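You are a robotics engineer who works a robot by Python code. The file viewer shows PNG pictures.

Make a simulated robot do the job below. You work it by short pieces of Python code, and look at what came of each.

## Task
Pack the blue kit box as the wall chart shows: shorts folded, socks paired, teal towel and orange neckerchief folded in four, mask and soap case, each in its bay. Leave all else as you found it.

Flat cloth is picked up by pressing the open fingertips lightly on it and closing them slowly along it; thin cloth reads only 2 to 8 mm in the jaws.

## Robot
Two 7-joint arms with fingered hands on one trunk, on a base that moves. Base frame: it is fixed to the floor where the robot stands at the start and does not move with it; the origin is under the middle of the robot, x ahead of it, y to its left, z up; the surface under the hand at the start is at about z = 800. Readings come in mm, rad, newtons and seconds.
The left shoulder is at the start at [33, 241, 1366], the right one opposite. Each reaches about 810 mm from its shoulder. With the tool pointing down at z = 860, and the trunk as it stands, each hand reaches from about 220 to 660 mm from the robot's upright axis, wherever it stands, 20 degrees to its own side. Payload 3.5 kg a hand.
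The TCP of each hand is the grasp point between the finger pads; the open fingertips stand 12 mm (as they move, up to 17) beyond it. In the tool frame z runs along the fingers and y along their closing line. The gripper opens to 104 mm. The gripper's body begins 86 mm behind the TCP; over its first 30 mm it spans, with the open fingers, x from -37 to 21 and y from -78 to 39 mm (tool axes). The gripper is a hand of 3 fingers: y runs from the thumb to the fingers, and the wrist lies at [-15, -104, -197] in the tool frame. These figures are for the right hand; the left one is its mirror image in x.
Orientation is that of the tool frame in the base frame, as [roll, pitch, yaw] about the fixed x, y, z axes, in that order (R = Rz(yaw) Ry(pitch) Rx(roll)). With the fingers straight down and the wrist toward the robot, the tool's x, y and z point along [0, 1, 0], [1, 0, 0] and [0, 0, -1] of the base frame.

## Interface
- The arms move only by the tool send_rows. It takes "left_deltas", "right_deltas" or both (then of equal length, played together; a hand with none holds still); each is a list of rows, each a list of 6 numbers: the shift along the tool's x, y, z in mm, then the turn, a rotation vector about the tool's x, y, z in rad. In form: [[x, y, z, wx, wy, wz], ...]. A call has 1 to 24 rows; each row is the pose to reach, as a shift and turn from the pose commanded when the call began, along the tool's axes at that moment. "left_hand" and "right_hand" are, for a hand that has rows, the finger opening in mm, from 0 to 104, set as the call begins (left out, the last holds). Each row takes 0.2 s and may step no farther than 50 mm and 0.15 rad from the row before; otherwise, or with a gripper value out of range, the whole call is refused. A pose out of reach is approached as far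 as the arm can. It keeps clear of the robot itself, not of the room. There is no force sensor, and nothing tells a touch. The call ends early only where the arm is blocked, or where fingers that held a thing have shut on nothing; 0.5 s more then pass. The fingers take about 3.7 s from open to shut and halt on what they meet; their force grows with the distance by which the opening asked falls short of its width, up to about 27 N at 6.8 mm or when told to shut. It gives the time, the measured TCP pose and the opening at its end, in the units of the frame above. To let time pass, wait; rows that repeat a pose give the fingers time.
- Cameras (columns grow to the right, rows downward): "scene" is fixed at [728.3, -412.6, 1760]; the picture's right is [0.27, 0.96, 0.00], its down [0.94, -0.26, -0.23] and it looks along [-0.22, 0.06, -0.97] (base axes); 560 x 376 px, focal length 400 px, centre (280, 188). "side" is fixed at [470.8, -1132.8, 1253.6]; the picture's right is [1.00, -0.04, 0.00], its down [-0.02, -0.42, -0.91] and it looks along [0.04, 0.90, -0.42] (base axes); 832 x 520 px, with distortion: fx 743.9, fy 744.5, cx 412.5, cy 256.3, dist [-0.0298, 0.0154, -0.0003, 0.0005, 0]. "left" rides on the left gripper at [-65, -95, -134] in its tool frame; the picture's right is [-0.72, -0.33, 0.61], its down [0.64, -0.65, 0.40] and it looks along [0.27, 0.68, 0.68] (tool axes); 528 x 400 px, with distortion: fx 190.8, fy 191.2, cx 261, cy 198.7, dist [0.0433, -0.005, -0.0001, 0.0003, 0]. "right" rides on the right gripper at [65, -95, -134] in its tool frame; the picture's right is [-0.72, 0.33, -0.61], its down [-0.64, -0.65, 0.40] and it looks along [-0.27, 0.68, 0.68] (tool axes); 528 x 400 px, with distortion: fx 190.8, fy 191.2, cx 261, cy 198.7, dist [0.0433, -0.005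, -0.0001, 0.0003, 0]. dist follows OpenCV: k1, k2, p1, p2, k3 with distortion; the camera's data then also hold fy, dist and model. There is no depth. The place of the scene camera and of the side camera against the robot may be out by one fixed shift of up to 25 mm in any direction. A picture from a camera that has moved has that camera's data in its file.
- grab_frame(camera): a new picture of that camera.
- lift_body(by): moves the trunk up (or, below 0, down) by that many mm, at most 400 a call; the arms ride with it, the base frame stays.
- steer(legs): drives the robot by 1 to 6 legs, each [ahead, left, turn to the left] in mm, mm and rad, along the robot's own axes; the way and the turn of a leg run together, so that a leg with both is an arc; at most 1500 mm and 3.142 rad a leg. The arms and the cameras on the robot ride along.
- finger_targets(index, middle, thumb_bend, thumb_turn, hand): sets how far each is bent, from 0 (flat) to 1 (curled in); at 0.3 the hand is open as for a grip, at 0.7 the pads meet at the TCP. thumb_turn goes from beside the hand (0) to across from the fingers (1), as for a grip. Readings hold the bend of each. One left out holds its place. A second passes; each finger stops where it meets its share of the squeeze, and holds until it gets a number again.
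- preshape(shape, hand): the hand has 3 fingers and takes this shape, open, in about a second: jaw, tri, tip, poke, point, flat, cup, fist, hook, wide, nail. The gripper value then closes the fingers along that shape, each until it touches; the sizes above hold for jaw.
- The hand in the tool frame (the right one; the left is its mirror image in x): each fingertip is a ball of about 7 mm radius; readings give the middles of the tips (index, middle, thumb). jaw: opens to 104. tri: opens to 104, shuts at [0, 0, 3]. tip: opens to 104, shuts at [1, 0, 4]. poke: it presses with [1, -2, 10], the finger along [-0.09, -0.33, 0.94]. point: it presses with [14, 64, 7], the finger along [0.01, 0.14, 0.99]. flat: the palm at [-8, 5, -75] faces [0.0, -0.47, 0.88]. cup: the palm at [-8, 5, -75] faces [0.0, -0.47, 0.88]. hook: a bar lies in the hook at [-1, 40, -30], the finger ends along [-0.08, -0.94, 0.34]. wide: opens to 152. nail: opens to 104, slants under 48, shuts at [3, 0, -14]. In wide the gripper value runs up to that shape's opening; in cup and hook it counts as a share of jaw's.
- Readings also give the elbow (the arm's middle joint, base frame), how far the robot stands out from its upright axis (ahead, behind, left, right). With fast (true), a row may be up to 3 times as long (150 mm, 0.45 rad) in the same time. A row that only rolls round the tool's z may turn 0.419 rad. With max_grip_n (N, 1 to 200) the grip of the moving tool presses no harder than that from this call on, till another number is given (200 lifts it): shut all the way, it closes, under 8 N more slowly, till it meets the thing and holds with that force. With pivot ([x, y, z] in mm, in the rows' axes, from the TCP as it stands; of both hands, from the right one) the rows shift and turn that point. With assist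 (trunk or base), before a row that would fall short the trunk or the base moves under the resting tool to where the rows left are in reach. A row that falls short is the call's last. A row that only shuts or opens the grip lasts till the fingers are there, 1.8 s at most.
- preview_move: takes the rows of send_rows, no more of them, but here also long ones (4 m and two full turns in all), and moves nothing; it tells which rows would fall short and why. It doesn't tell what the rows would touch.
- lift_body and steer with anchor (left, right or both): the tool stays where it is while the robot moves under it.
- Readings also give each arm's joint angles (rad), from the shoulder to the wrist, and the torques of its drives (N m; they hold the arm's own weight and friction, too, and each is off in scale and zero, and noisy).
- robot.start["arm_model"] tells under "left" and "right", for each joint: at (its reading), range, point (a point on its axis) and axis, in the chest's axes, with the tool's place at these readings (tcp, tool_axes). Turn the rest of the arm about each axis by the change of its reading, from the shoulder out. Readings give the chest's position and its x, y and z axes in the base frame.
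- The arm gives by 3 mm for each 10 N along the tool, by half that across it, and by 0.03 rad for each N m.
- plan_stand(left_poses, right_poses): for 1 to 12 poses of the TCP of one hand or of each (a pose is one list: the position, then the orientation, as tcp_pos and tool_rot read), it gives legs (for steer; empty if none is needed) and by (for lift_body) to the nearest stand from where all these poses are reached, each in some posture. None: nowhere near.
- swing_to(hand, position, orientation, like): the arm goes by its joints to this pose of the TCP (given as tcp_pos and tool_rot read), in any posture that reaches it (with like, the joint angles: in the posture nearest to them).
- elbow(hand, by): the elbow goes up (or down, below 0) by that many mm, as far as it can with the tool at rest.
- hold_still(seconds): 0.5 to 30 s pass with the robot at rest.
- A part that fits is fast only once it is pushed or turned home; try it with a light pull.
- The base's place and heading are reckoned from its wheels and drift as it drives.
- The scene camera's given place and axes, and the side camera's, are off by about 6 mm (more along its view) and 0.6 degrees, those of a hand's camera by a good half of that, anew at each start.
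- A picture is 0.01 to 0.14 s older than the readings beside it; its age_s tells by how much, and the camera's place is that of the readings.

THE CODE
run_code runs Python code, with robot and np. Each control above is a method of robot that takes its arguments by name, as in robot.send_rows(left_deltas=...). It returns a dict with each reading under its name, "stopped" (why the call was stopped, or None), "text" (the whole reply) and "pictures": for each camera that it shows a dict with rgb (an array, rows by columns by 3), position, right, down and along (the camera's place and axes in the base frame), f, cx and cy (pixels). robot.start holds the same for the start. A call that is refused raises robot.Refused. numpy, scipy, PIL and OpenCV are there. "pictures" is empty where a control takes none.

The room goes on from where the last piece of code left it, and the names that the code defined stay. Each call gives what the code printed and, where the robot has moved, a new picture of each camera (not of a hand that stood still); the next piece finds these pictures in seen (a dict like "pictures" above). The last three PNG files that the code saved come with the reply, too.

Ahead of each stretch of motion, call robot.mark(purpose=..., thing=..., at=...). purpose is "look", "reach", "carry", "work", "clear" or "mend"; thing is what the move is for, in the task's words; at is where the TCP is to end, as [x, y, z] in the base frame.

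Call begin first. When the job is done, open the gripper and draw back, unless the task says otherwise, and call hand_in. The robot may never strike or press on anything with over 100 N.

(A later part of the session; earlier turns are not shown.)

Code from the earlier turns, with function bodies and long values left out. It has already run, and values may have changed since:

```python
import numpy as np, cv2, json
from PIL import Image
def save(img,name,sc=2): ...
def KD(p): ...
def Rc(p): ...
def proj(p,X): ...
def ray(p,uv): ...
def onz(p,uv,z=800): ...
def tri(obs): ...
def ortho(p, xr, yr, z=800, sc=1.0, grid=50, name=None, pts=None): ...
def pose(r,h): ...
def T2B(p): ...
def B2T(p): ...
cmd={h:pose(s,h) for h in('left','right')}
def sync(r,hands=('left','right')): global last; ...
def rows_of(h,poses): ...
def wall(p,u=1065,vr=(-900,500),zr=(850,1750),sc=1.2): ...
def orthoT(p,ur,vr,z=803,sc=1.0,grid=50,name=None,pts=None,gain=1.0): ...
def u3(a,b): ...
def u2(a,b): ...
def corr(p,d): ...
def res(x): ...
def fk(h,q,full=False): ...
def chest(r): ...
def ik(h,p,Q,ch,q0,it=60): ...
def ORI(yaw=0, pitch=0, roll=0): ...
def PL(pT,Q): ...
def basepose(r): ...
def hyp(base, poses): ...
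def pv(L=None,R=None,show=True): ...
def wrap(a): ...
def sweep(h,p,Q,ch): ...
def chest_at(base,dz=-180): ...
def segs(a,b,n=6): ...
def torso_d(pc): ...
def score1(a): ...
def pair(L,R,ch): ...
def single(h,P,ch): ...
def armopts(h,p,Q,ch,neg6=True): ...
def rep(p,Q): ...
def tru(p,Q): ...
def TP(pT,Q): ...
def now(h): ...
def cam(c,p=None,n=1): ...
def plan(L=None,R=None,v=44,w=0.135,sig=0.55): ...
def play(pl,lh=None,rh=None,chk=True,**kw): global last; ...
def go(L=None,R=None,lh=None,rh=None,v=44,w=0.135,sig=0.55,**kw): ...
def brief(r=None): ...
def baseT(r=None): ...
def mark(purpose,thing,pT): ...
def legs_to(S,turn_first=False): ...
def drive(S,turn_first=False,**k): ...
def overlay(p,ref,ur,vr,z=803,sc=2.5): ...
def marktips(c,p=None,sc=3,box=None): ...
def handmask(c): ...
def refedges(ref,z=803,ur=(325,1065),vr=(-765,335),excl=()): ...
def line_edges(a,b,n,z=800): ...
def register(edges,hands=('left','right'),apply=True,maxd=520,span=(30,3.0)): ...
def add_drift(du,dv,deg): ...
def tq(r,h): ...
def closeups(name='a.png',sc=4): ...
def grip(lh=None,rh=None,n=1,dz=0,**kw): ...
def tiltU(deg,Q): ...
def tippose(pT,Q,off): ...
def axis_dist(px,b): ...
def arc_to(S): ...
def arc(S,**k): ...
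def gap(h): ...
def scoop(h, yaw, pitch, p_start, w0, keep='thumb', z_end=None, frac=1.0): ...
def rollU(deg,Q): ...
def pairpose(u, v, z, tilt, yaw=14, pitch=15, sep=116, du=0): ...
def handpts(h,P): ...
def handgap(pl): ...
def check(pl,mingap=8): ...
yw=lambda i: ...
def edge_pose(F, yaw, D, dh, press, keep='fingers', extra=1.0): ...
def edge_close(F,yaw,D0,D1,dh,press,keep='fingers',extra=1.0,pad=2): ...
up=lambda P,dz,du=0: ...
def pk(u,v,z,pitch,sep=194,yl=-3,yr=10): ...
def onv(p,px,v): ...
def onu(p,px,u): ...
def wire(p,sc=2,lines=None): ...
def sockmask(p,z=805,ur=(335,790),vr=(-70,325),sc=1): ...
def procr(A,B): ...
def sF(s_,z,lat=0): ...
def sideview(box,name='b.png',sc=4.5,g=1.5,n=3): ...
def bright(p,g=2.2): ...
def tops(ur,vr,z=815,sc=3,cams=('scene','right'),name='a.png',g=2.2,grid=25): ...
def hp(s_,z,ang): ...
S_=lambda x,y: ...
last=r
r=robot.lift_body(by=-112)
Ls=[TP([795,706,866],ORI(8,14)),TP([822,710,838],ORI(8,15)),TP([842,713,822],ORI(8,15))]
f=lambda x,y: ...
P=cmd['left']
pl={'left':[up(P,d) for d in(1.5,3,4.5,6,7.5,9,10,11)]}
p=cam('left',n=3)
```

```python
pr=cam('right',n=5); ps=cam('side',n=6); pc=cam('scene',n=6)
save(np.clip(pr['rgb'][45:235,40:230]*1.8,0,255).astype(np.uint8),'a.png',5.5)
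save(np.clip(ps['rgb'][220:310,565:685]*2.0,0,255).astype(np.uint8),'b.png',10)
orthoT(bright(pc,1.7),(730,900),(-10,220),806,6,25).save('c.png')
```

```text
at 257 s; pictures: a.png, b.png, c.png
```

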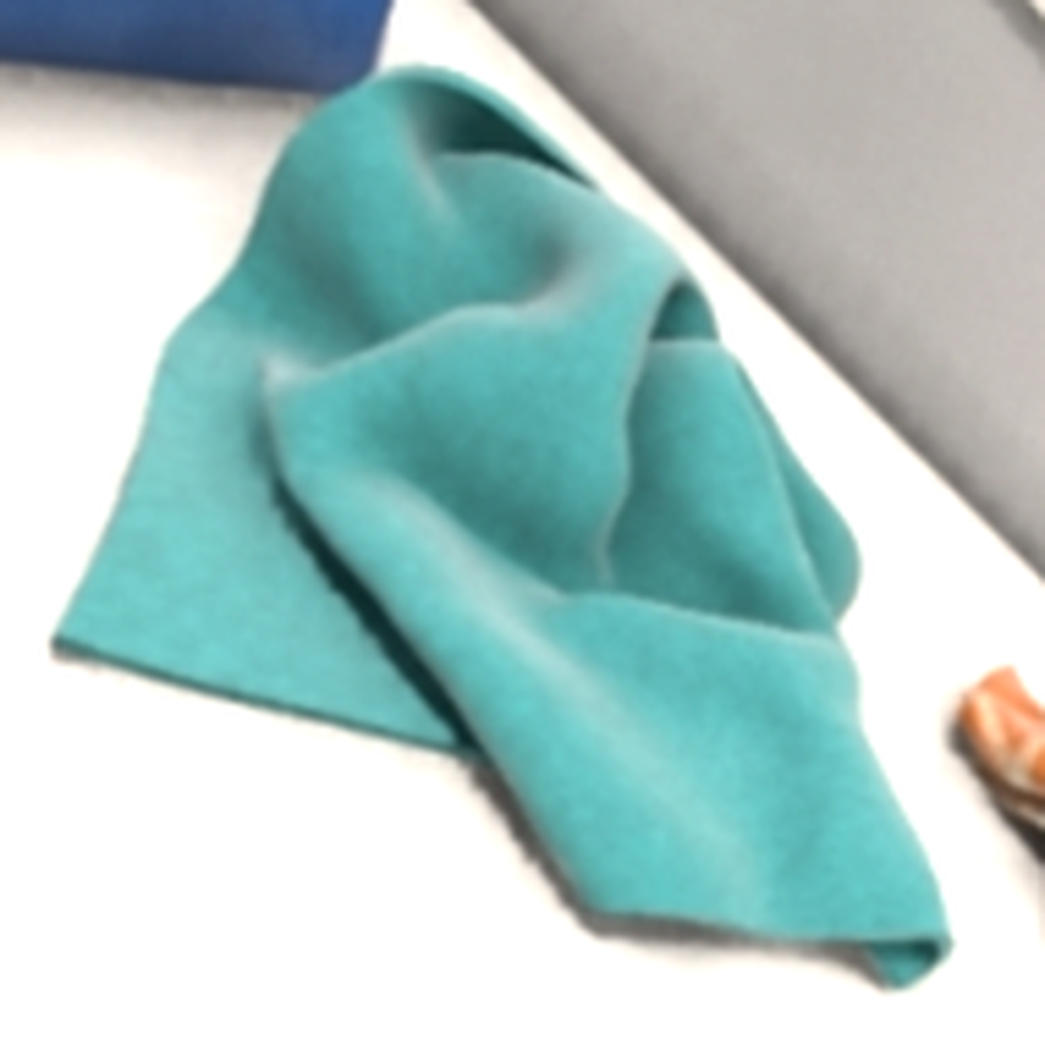

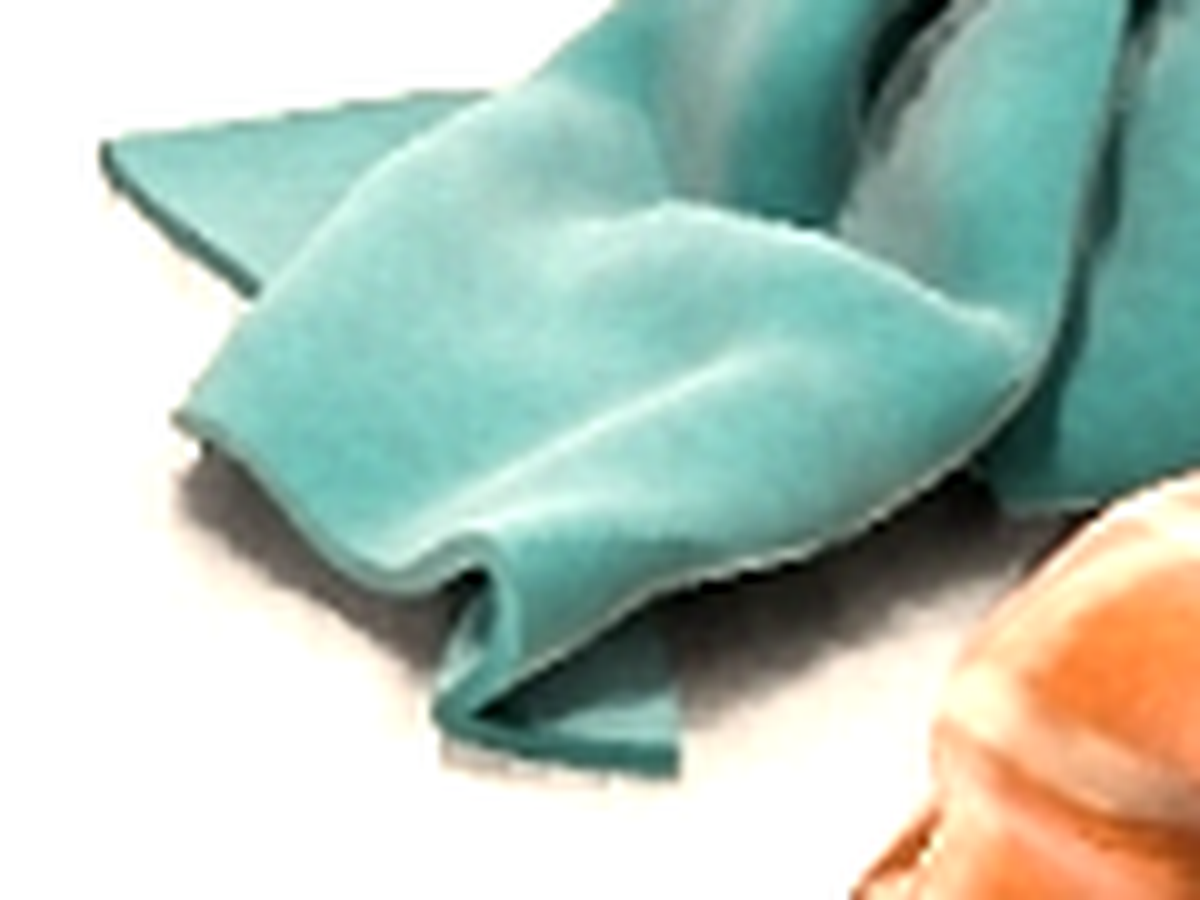

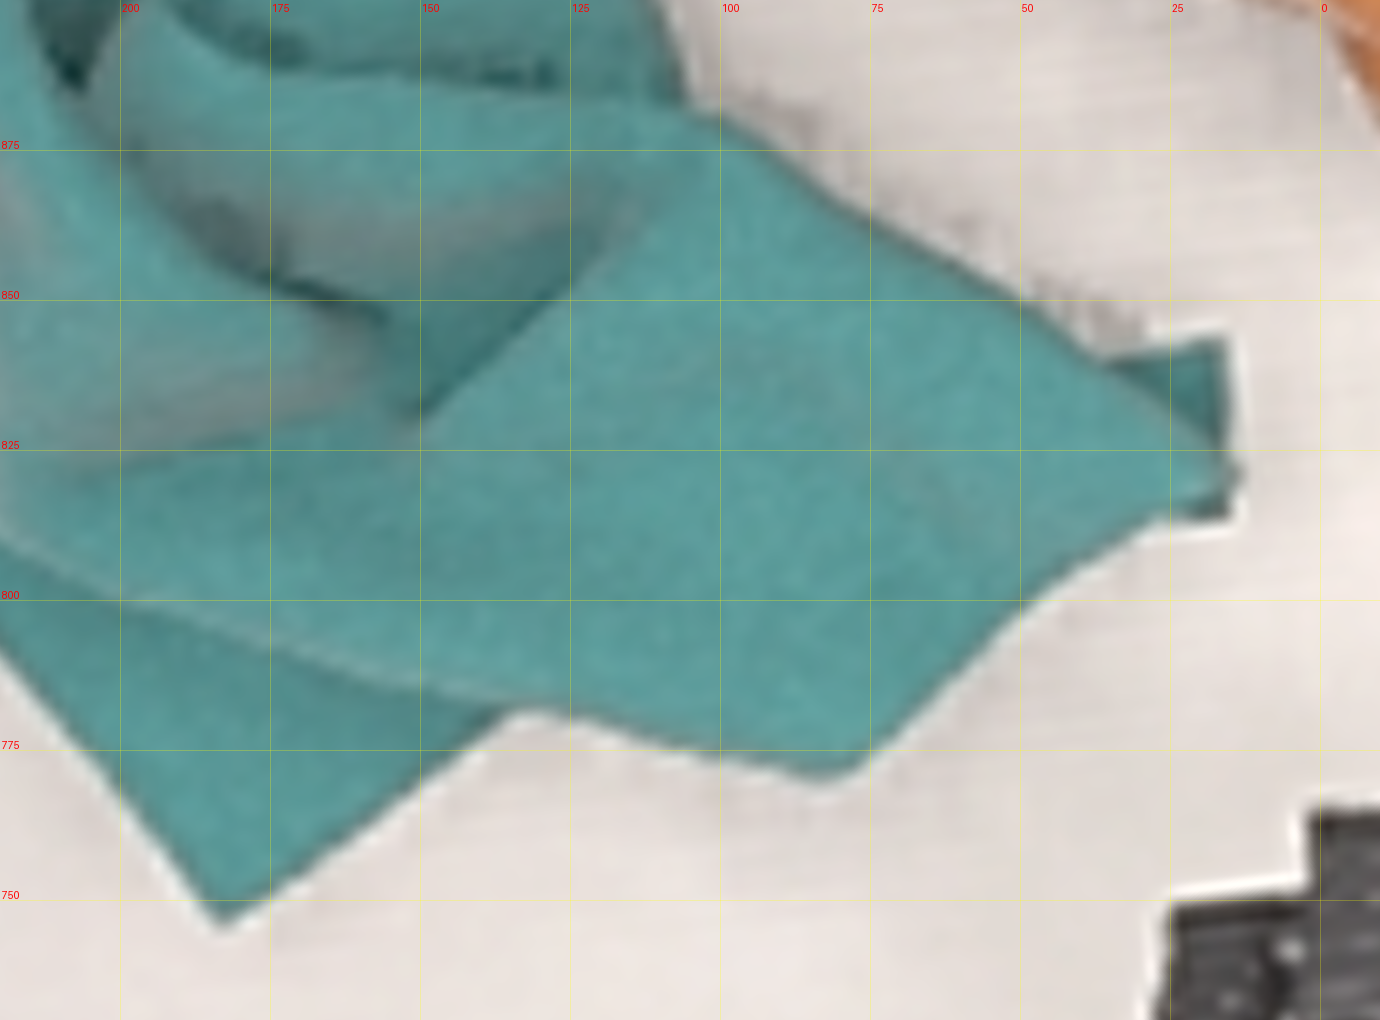

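```python
R_=lambda x,y:(40+x/5.5-.5,45+y/5.5-.5); S_=lambda x,y:(565+x/10-.5,220+y/10-.5)
X,e=tri([(pr,R_(53,642)),(ps,S_(102,150))]); print(B2T(X).round(1),e)
yA=-7
FA=np.array([771.,180.,812.3]); a0=edge_pose(FA,yA,48,3.6,3.3)
mark('reach','teal towel',[748,183,812])
pl=plan(L=[TP([760,560,955],ORI(0,8)),TP([745,290,945],ORI(-6,6)),up(a0,50)]); print(handgap(pl).round())
play(pl,lh=34); brief()
p=cam('left',n=3); orthoT(bright(p,1.5),(700,860),(100,270),804,5,25).save('a.png')
```

```text
[746.4 179.6 808.2] [1.4, 1.4]
[532. 498. 457. 416. 374. 332. 290. 247. 205. 164. 128.  98.  80.  76.]
t 260.2 stopped None
  left T [747.7 182.2 859.6] w 33.6 err [ 0.8 -0.8 -1. ] 0.007 tipz [850.8 851.5 847.5] q [ 0.96 -0.01 -0.82  1.27  0.06 -1.32  0.78] elbow [447. 419. 991.]
  right T [735.  -15.5 938.1] w 28.5 err [ 0.7  0.2 -0.9] 0.002 tipz [930.8 932.  923.8] q [ 1.05  0.63 -0.85  1.68  0.58 -1.16  0.62] elbow [ 368. -193. 1039.]
  base [120.7 234.4  -5.5] chest z 1184.7
at 260 s; pictures: scene, left, side, a.png
```

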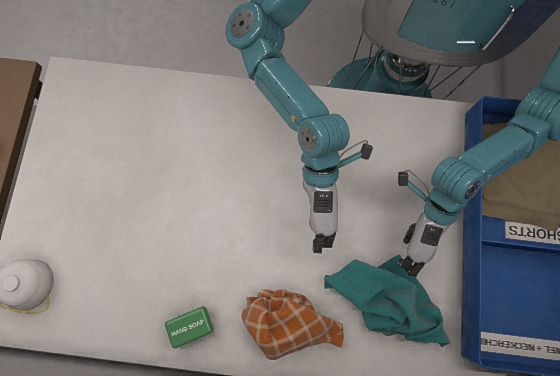

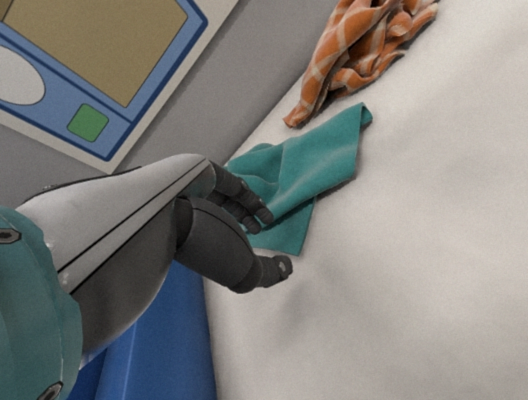

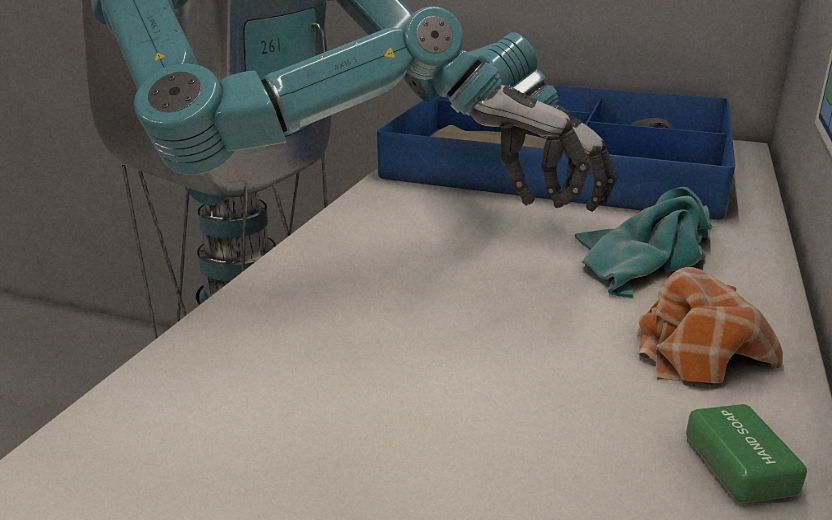

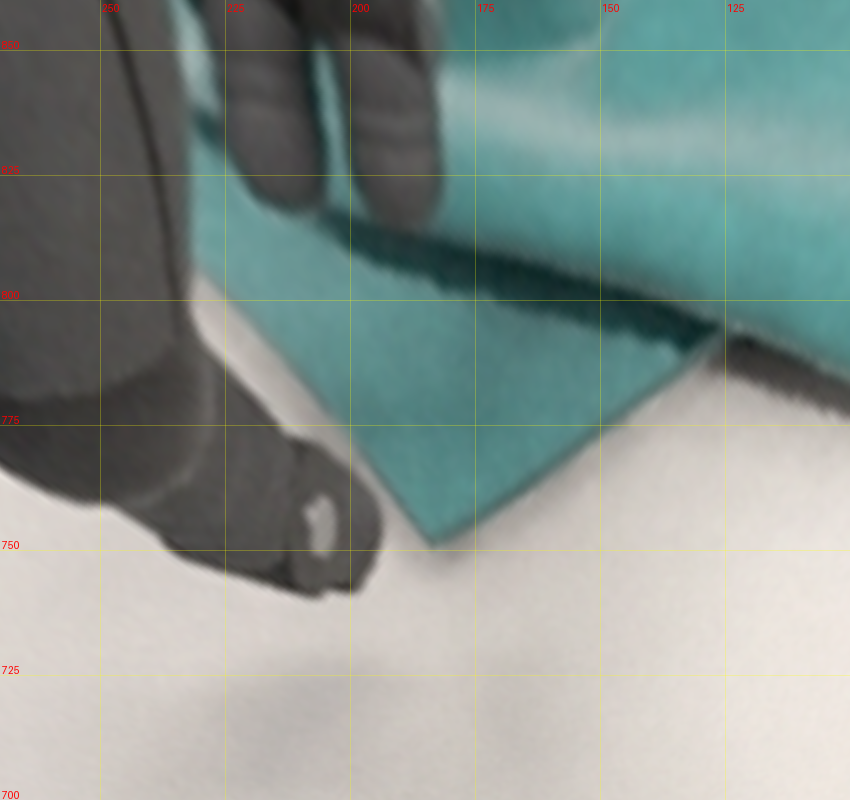

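```python
FA=np.array([772.,180.,812.0]); a0=edge_pose(FA,yA,48,3.3,3.3)
go(L=[a0],v=16,sig=0.45); brief()
mark('work','teal towel',[764,181,812])
play({'left':edge_close(FA,yA,48,17,2.0,3.3)},lh=0); brief(); print(gap('left'))
save(np.clip(cam('left',n=2)['rgb'][150:330,190:370]*1.6,0,255).astype(np.uint8),'b.png',5)
sideview((500,170,720,320),'e.png',5,1.8)
```

```text
t 261.4 stopped None
  left T [749.  182.  814.4] w 34.2 err [ 1.  -0.9  4. ] 0.007 tipz [805.5 806.1 802.5] q [ 0.92 -0.03 -0.83  1.15  0.03 -1.18  0.8 ] elbow [438. 415. 982.]
  right T [734.3 -15.5 938.9] w 28.5 err [-0.1  0.2 -0.1] 0.0 tipz [931.6 932.8 924.6] q [ 1.05  0.63 -0.85  1.68  0.58 -1.16  0.62] elbow [ 368. -193. 1039.]
  base [120.7 234.4  -5.5] chest z 1184.9
t 263.4 stopped None
  left T [764.7 179.1 814.2] w 0.0 err [ 1.6 -2.   2.9] 0.005 tipz [804.  803.7 803. ] q [ 0.98 -0.01 -0.92  1.09  0.06 -1.11  0.88] elbow [448. 417. 993.]
  right T [734.6 -15.7 938.2] w 28.5 err [ 0.2 -0.  -0.8] 0.002 tipz [930.9 932.1 923.9] q [ 1.05  0.63 -0.85  1.68  0.58 -1.16  0.62] elbow [ 368. -193. 1039.]
  base [120.7 234.4  -5.5] chest z 1184.6
[-2.7 -2.3  8.1  6.1]
at 264 s; pictures: scene, left, side, b.png, e.png
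```

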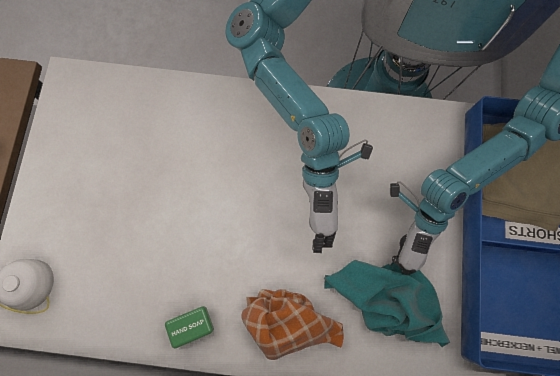

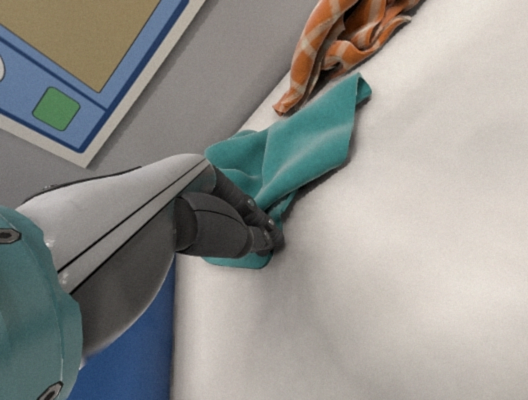

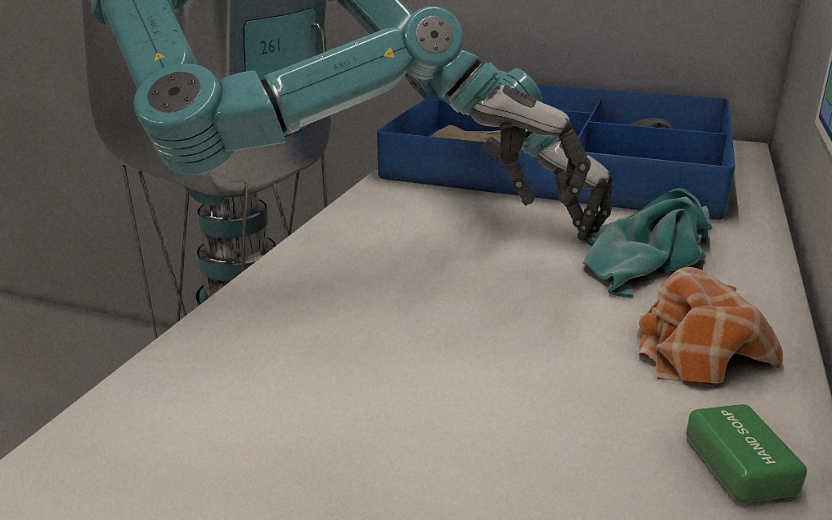

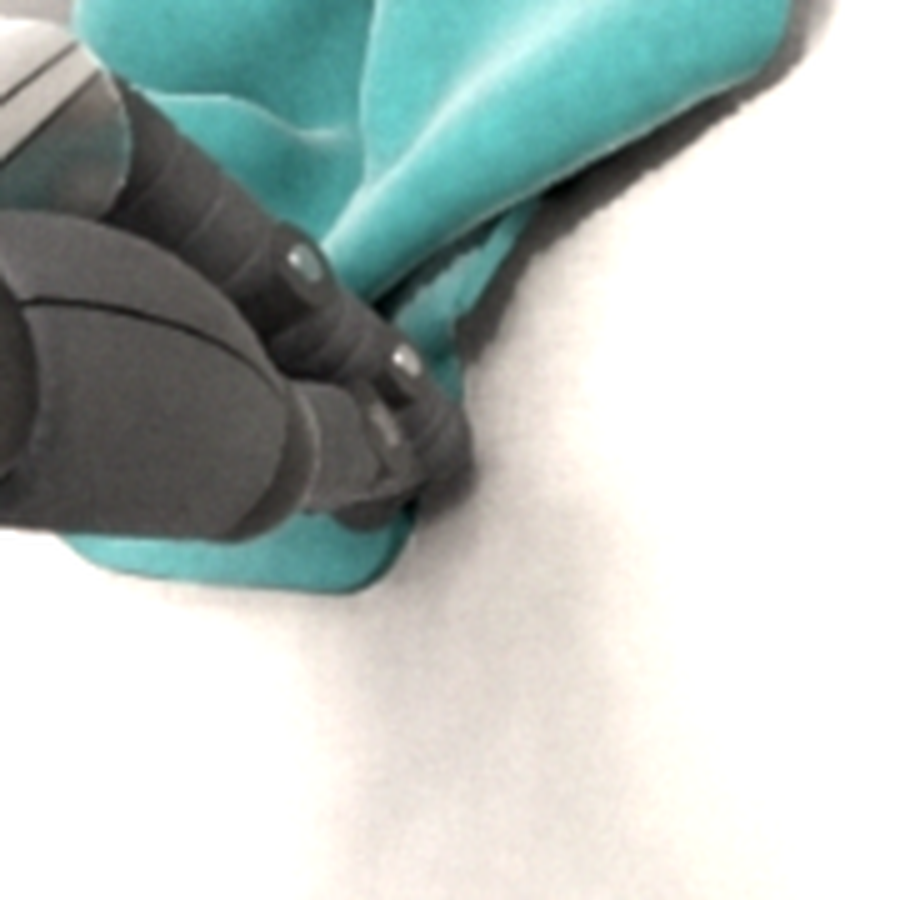

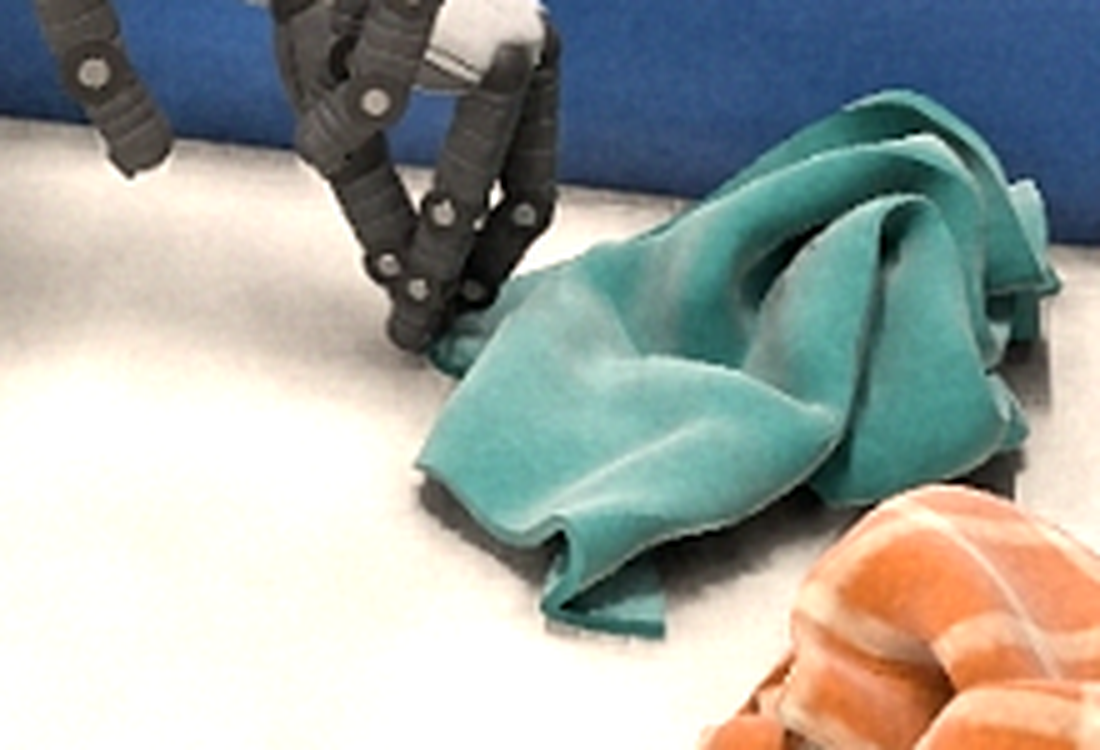

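```python
print(last['left_fingertips'],last['left_bend'])
mark('work','teal towel',[740,186,845])
go(L=[TP([760,182,830],ORI(-8,6)),TP([738,187,846],ORI(-9,6))],v=16); brief(); print(gap('left'),last['left_fingertips'])
save(np.clip(cam('left',n=2)['rgb'][150:330,190:370]*1.6,0,255).astype(np.uint8),'b.png',5)
sideview((500,170,720,320),'e.png',5,1.8)
```

```text
[[-7.0, 3.0, 3.7], [10.9, 1.0, 3.6], [0.9, -5.1, 3.5]] [0.7, 0.71, 0.7, 1.0]
t 265.2 stopped None
  left T [739.5 186.5 845.2] w 0.0 err [ 1.5 -0.5 -0.8] 0.004 tipz [834.9 834.7 836.4] q [ 0.96  0.05 -0.9   1.31  0.11 -1.28  0.83] elbow [447. 438. 987.]
  right T [735.  -15.6 938.1] w 28.5 err [ 0.6  0.  -0.9] 0.002 tipz [930.8 932.  923.8] q [ 1.05  0.63 -0.85  1.68  0.58 -1.16  0.62] elbow [ 368. -193. 1039.]
  base [120.7 234.4  -5.5] chest z 1184.6
[-4.5 -5.6  2.5  1.4] [[-7.0, 3.0, 3.7], [10.1, 1.9, 3.7], [2.0, 0.5, 1.9]]
at 266 s; pictures: scene, left, side, b.png, e.png
```

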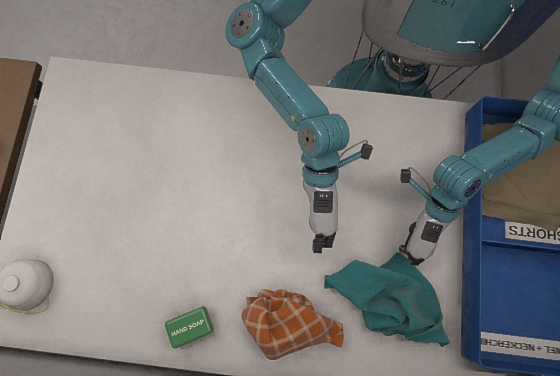

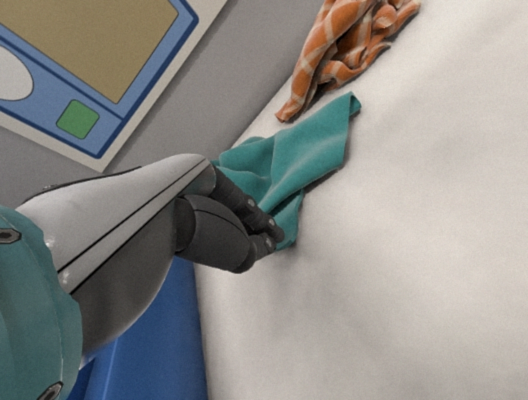

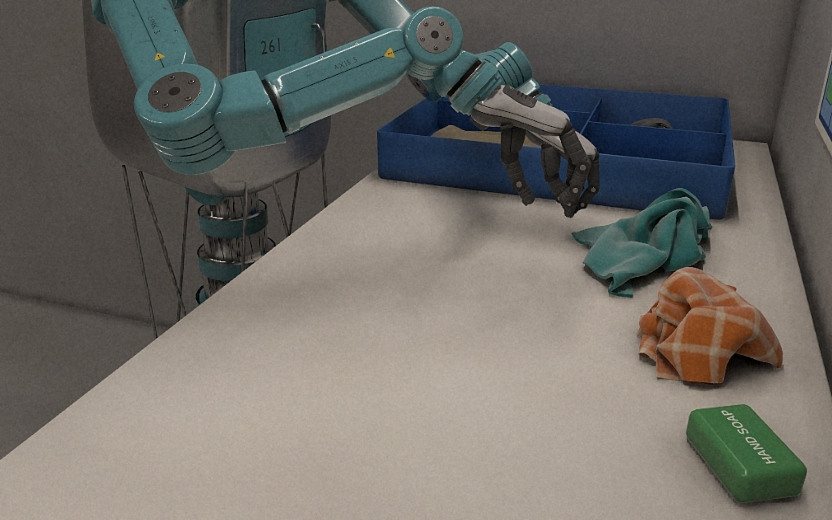

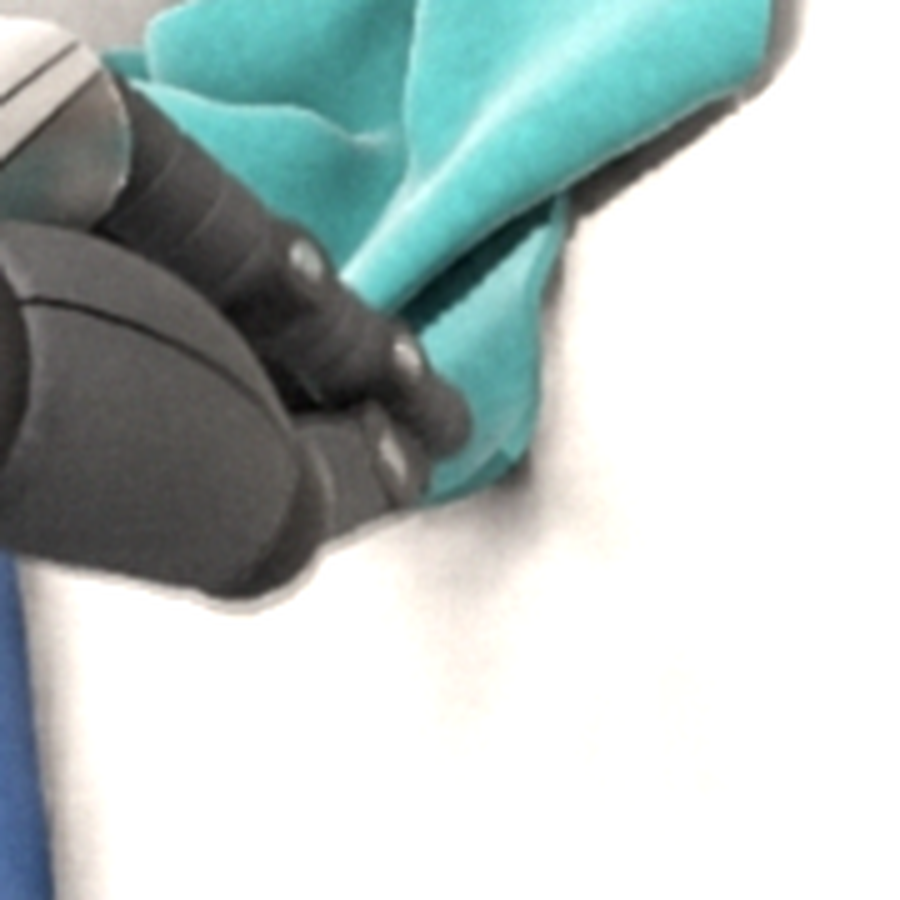

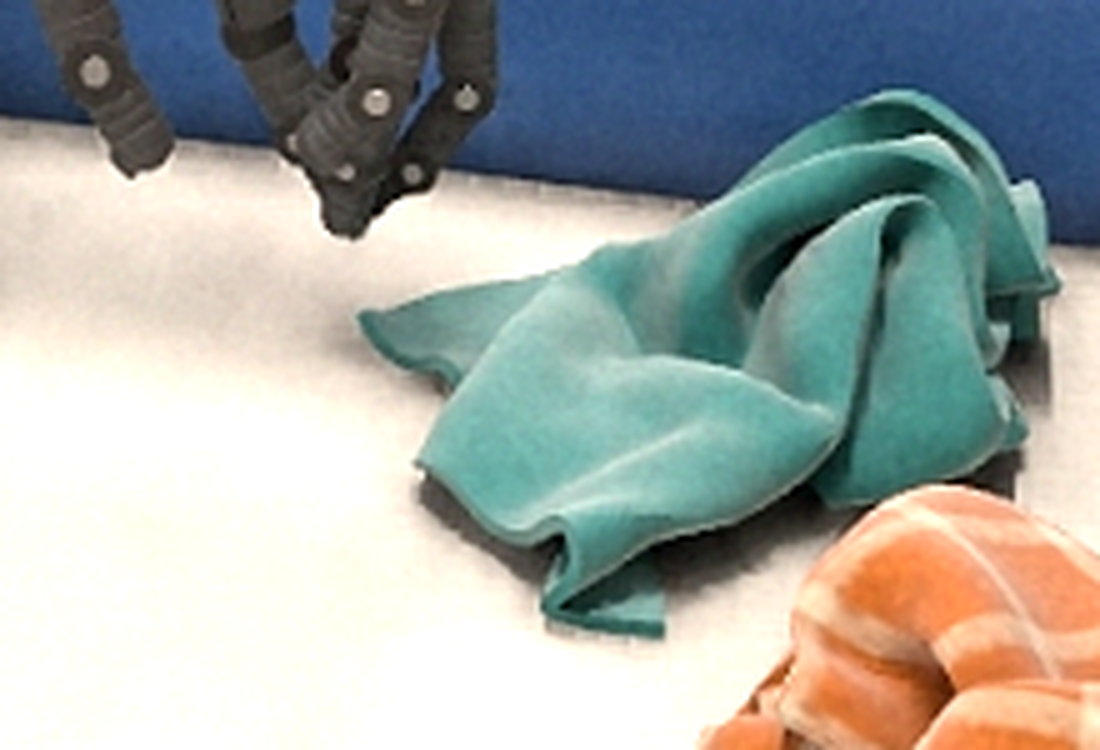

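```python
pl_=cam('left',n=3);pr=cam('right',n=4); ps=cam('side',n=5); pc=cam('scene',n=5)
save(np.clip(pr['rgb'][115:205,20:130]*1.8,0,255).astype(np.uint8),'a.png',9)
save(np.clip(ps['rgb'][215:275,555:635]*2.0,0,255).astype(np.uint8),'b.png',12)
X,e=tri([(pl_,(190+505/5-.5,150+452/5-.5)),(ps,(500+365/5-.5,170+313/5-.5))]); print(B2T(X).round(1),e)
Image.fromarray(np.hstack([np.array(orthoT(bright(p,1.6),(710,830),(120,250),806,5,25)) for p in(pc,pr)])).save('c.png')
```

```text
[743.7 176.9 813.3] [2.1, 2.1]
at 266 s; pictures: a.png, b.png, c.png
```

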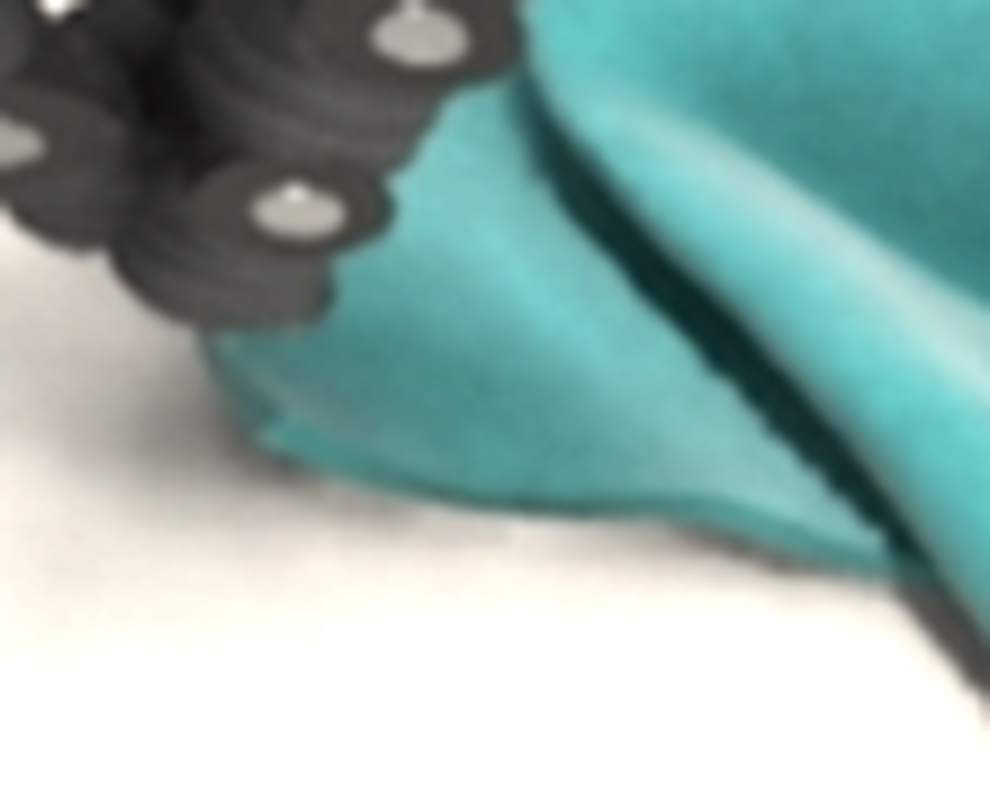

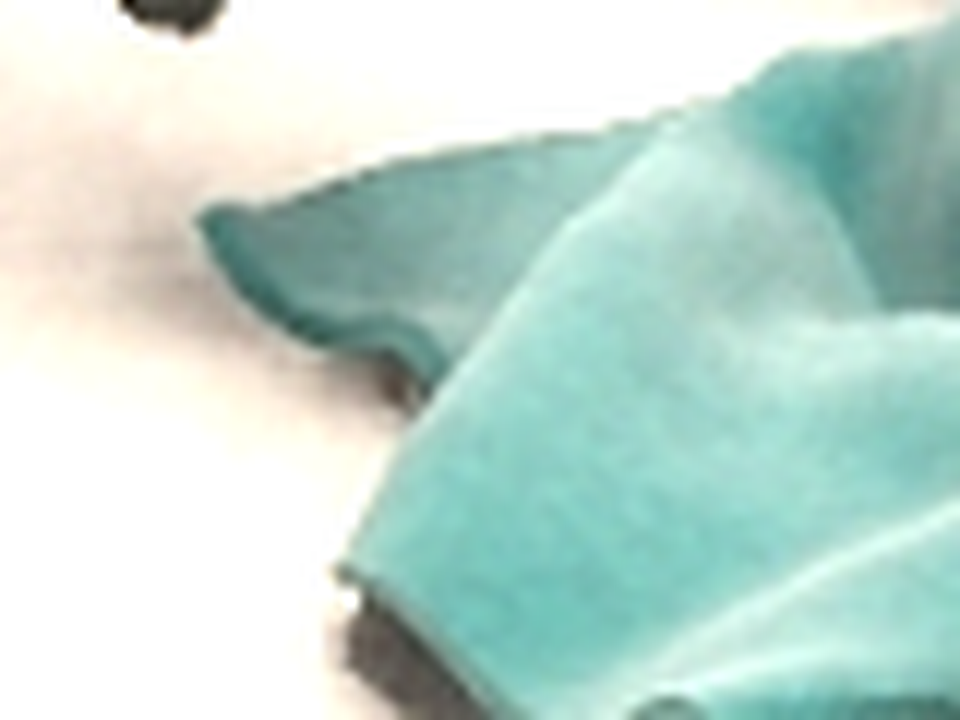

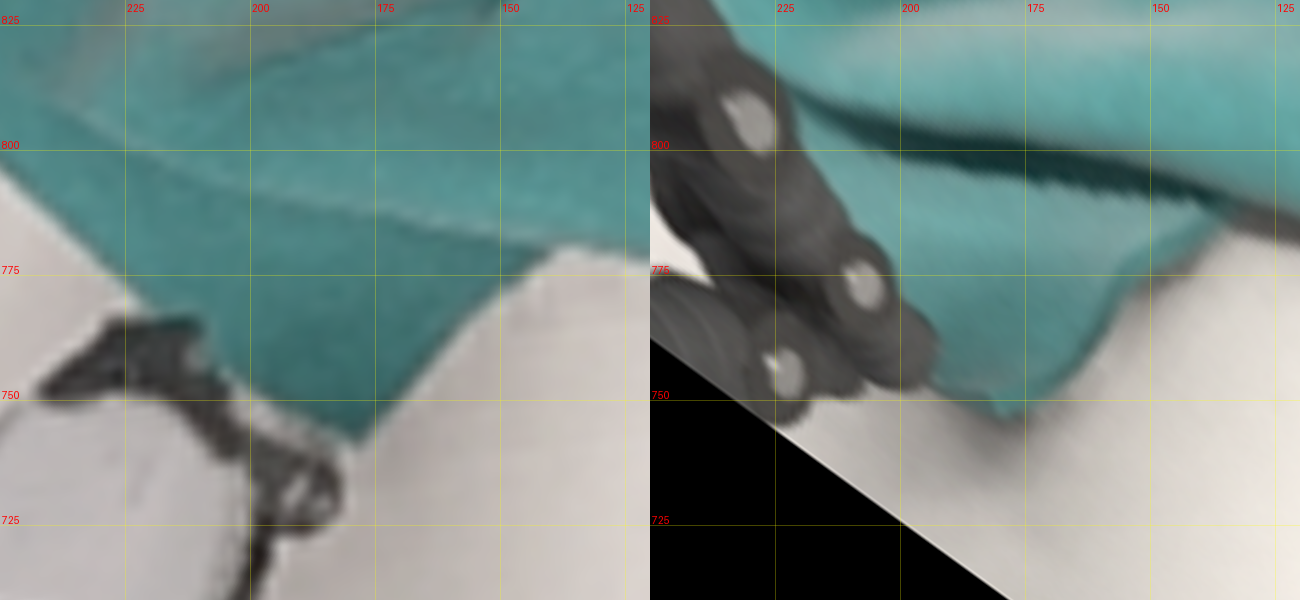

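```python
yA=2
FA=np.array([782.,182.,811.6]); a0=edge_pose(FA,yA,58,3.0,3.6)
mark('mend','teal towel',[753,181,812])
grip(lh=44,n=4)
go(L=[up(a0,22,-10),up(a0,8,-9),up(a0,5,0),a0],v=[18,12,10,8],sig=0.4); brief()
mark('work','teal towel',[772,182,812])
play({'left':edge_close(FA,yA,58,20,1.5,3.8)},lh=0); brief(); print(gap('left'),last['left_fingertips'])
save(np.clip(cam('left',n=2)['rgb'][150:330,190:370]*1.6,0,255).astype(np.uint8),'b.png',5)
sideview((500,170,720,320),'e.png',5,1.8)
```

```text
t 269.0 stopped None
  left T [754.1 179.2 813.8] w 46.4 err [ 1.3 -1.7  4. ] 0.004 tipz [805.1 804.9 801.6] q [ 1.06 -0.04 -1.02  1.03  0.11 -1.24  1.07] elbow [ 458.  406. 1010.]
  right T [734.2 -15.5 938.4] w 28.5 err [-0.2  0.1 -0.6] 0.002 tipz [931.1 932.3 924.1] q [ 1.05  0.63 -0.85  1.68  0.58 -1.16  0.62] elbow [ 368. -193. 1039.]
  base [120.7 234.4  -5.5] chest z 1185.1
t 271.3 stopped None
  left T [773.9 180.  814.2] w 0.0 err [ 2.2 -1.6  3.5] 0.011 tipz [804.  803.4 801.6] q [ 1.18 -0.02 -1.23  0.93  0.26 -1.14  1.18] elbow [ 475.  407. 1036.]
  right T [734.5 -15.6 938.2] w 28.5 err [ 0.2  0.1 -0.8] 0.002 tipz [930.9 932.1 923.9] q [ 1.05  0.63 -0.85  1.68  0.58 -1.16  0.62] elbow [ 368. -193. 1040.]
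  base [120.7 234.4  -5.5] chest z 1185.2
[ 0.6  4.1 12.8 14.5] [[-6.7, 1.1, 3.4], [11.1, 2.8, 4.0], [0.3, -11.7, 4.4]]
at 271 s; pictures: scene, left, side, b.png, e.png
```

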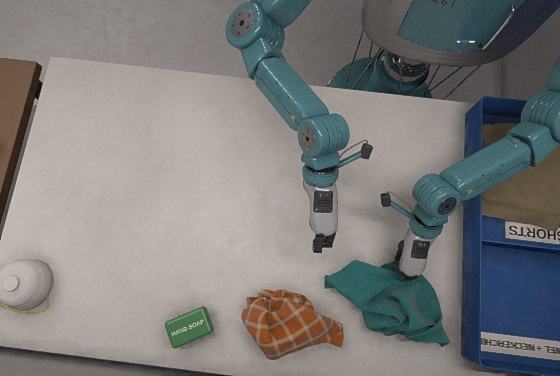

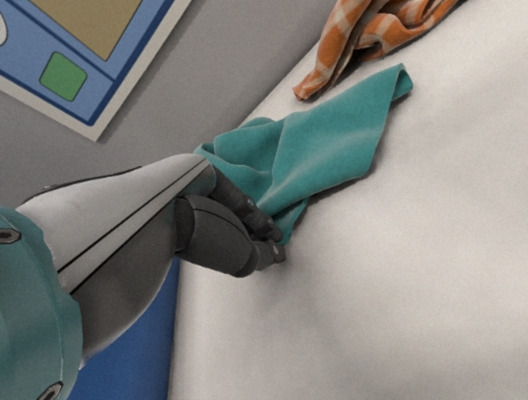

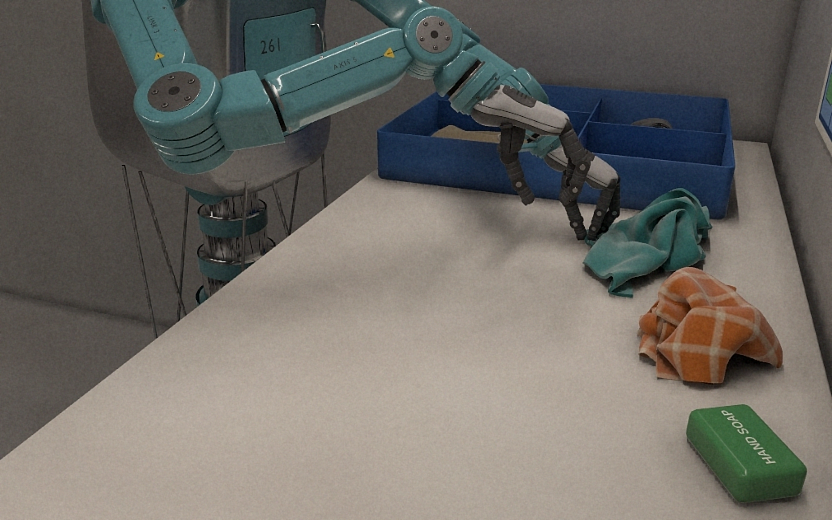

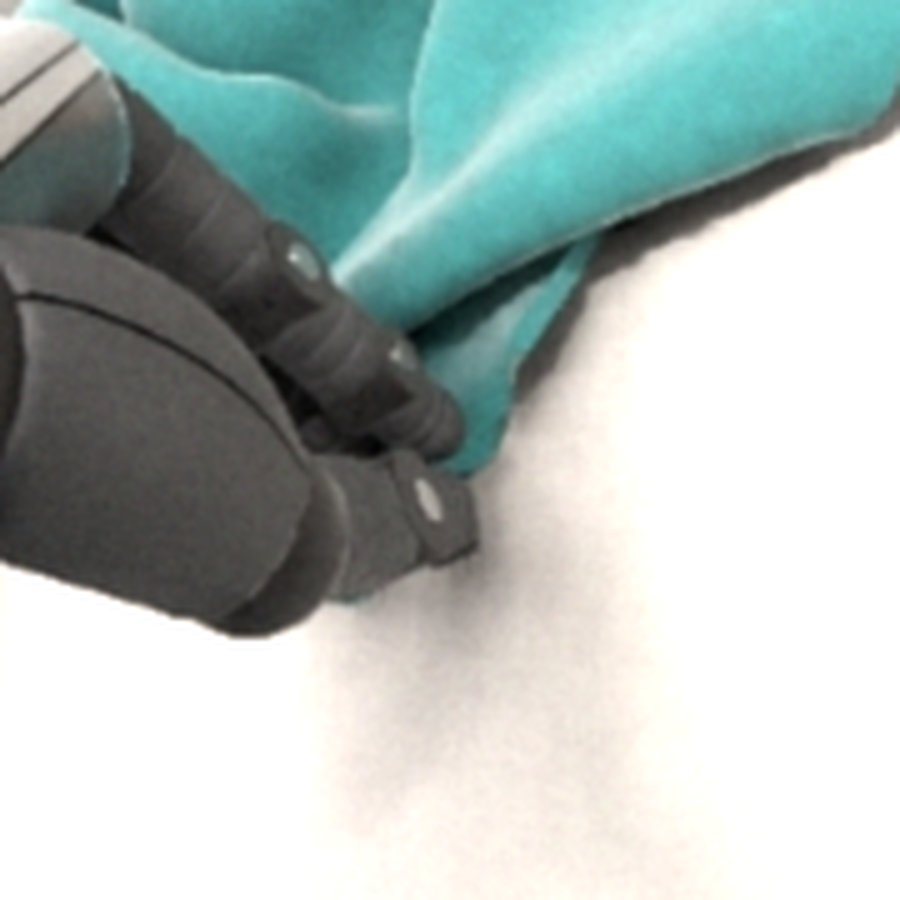

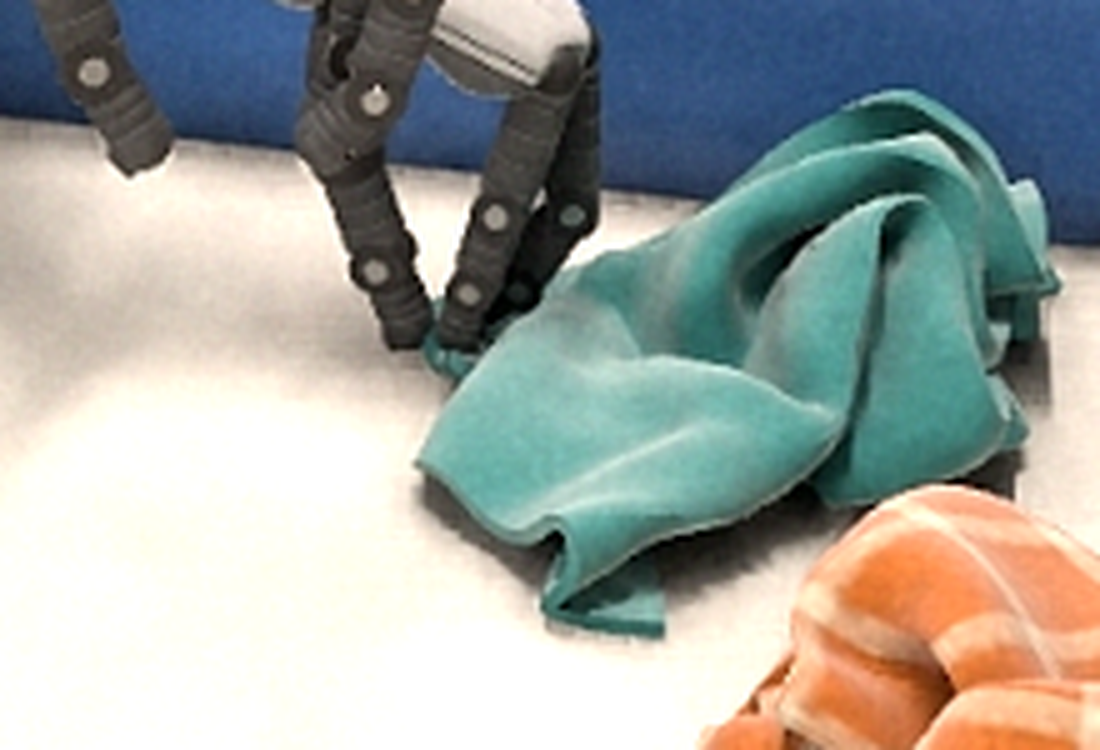

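```python
mark('work','teal towel',[660,215,850])
go(L=[TP([762,184,830],ORI(0,10)),TP([715,198,845],ORI(-8,14)),TP([665,213,850],ORI(-16,14))],v=[12,20,26]); brief(); print(gap('left'),last['left_fingertips'])
save(np.clip(cam('left',n=2)['rgb'][100:330,150:400]*1.6,0,255).astype(np.uint8),'b.png',4)
sideview((460,170,720,320),'e.png',4.5,1.8)
```

```text
t 273.3 stopped None
  left T [665.5 212.4 849. ] w 0.0 err [ 0.5 -0.6 -1. ] 0.006 tipz [839.  839.6 837.1] q [ 1.03  0.41 -1.32  1.81  0.14 -1.28  1.19] elbow [ 452.  538. 1006.]
  right T [735.  -15.8 938.1] w 28.5 err [ 0.6 -0.2 -0.9] 0.003 tipz [930.8 932.  923.8] q [ 1.05  0.63 -0.85  1.68  0.58 -1.16  0.62] elbow [ 368. -193. 1039.]
  base [120.7 234.4  -5.5] chest z 1184.7
[-1.6 -0.7 10.4  8.5] [[-6.7, 1.1, 3.4], [10.3, -0.8, 2.3], [0.1, -9.3, 2.7]]
at 274 s; pictures: scene, left, side, b.png, e.png
```

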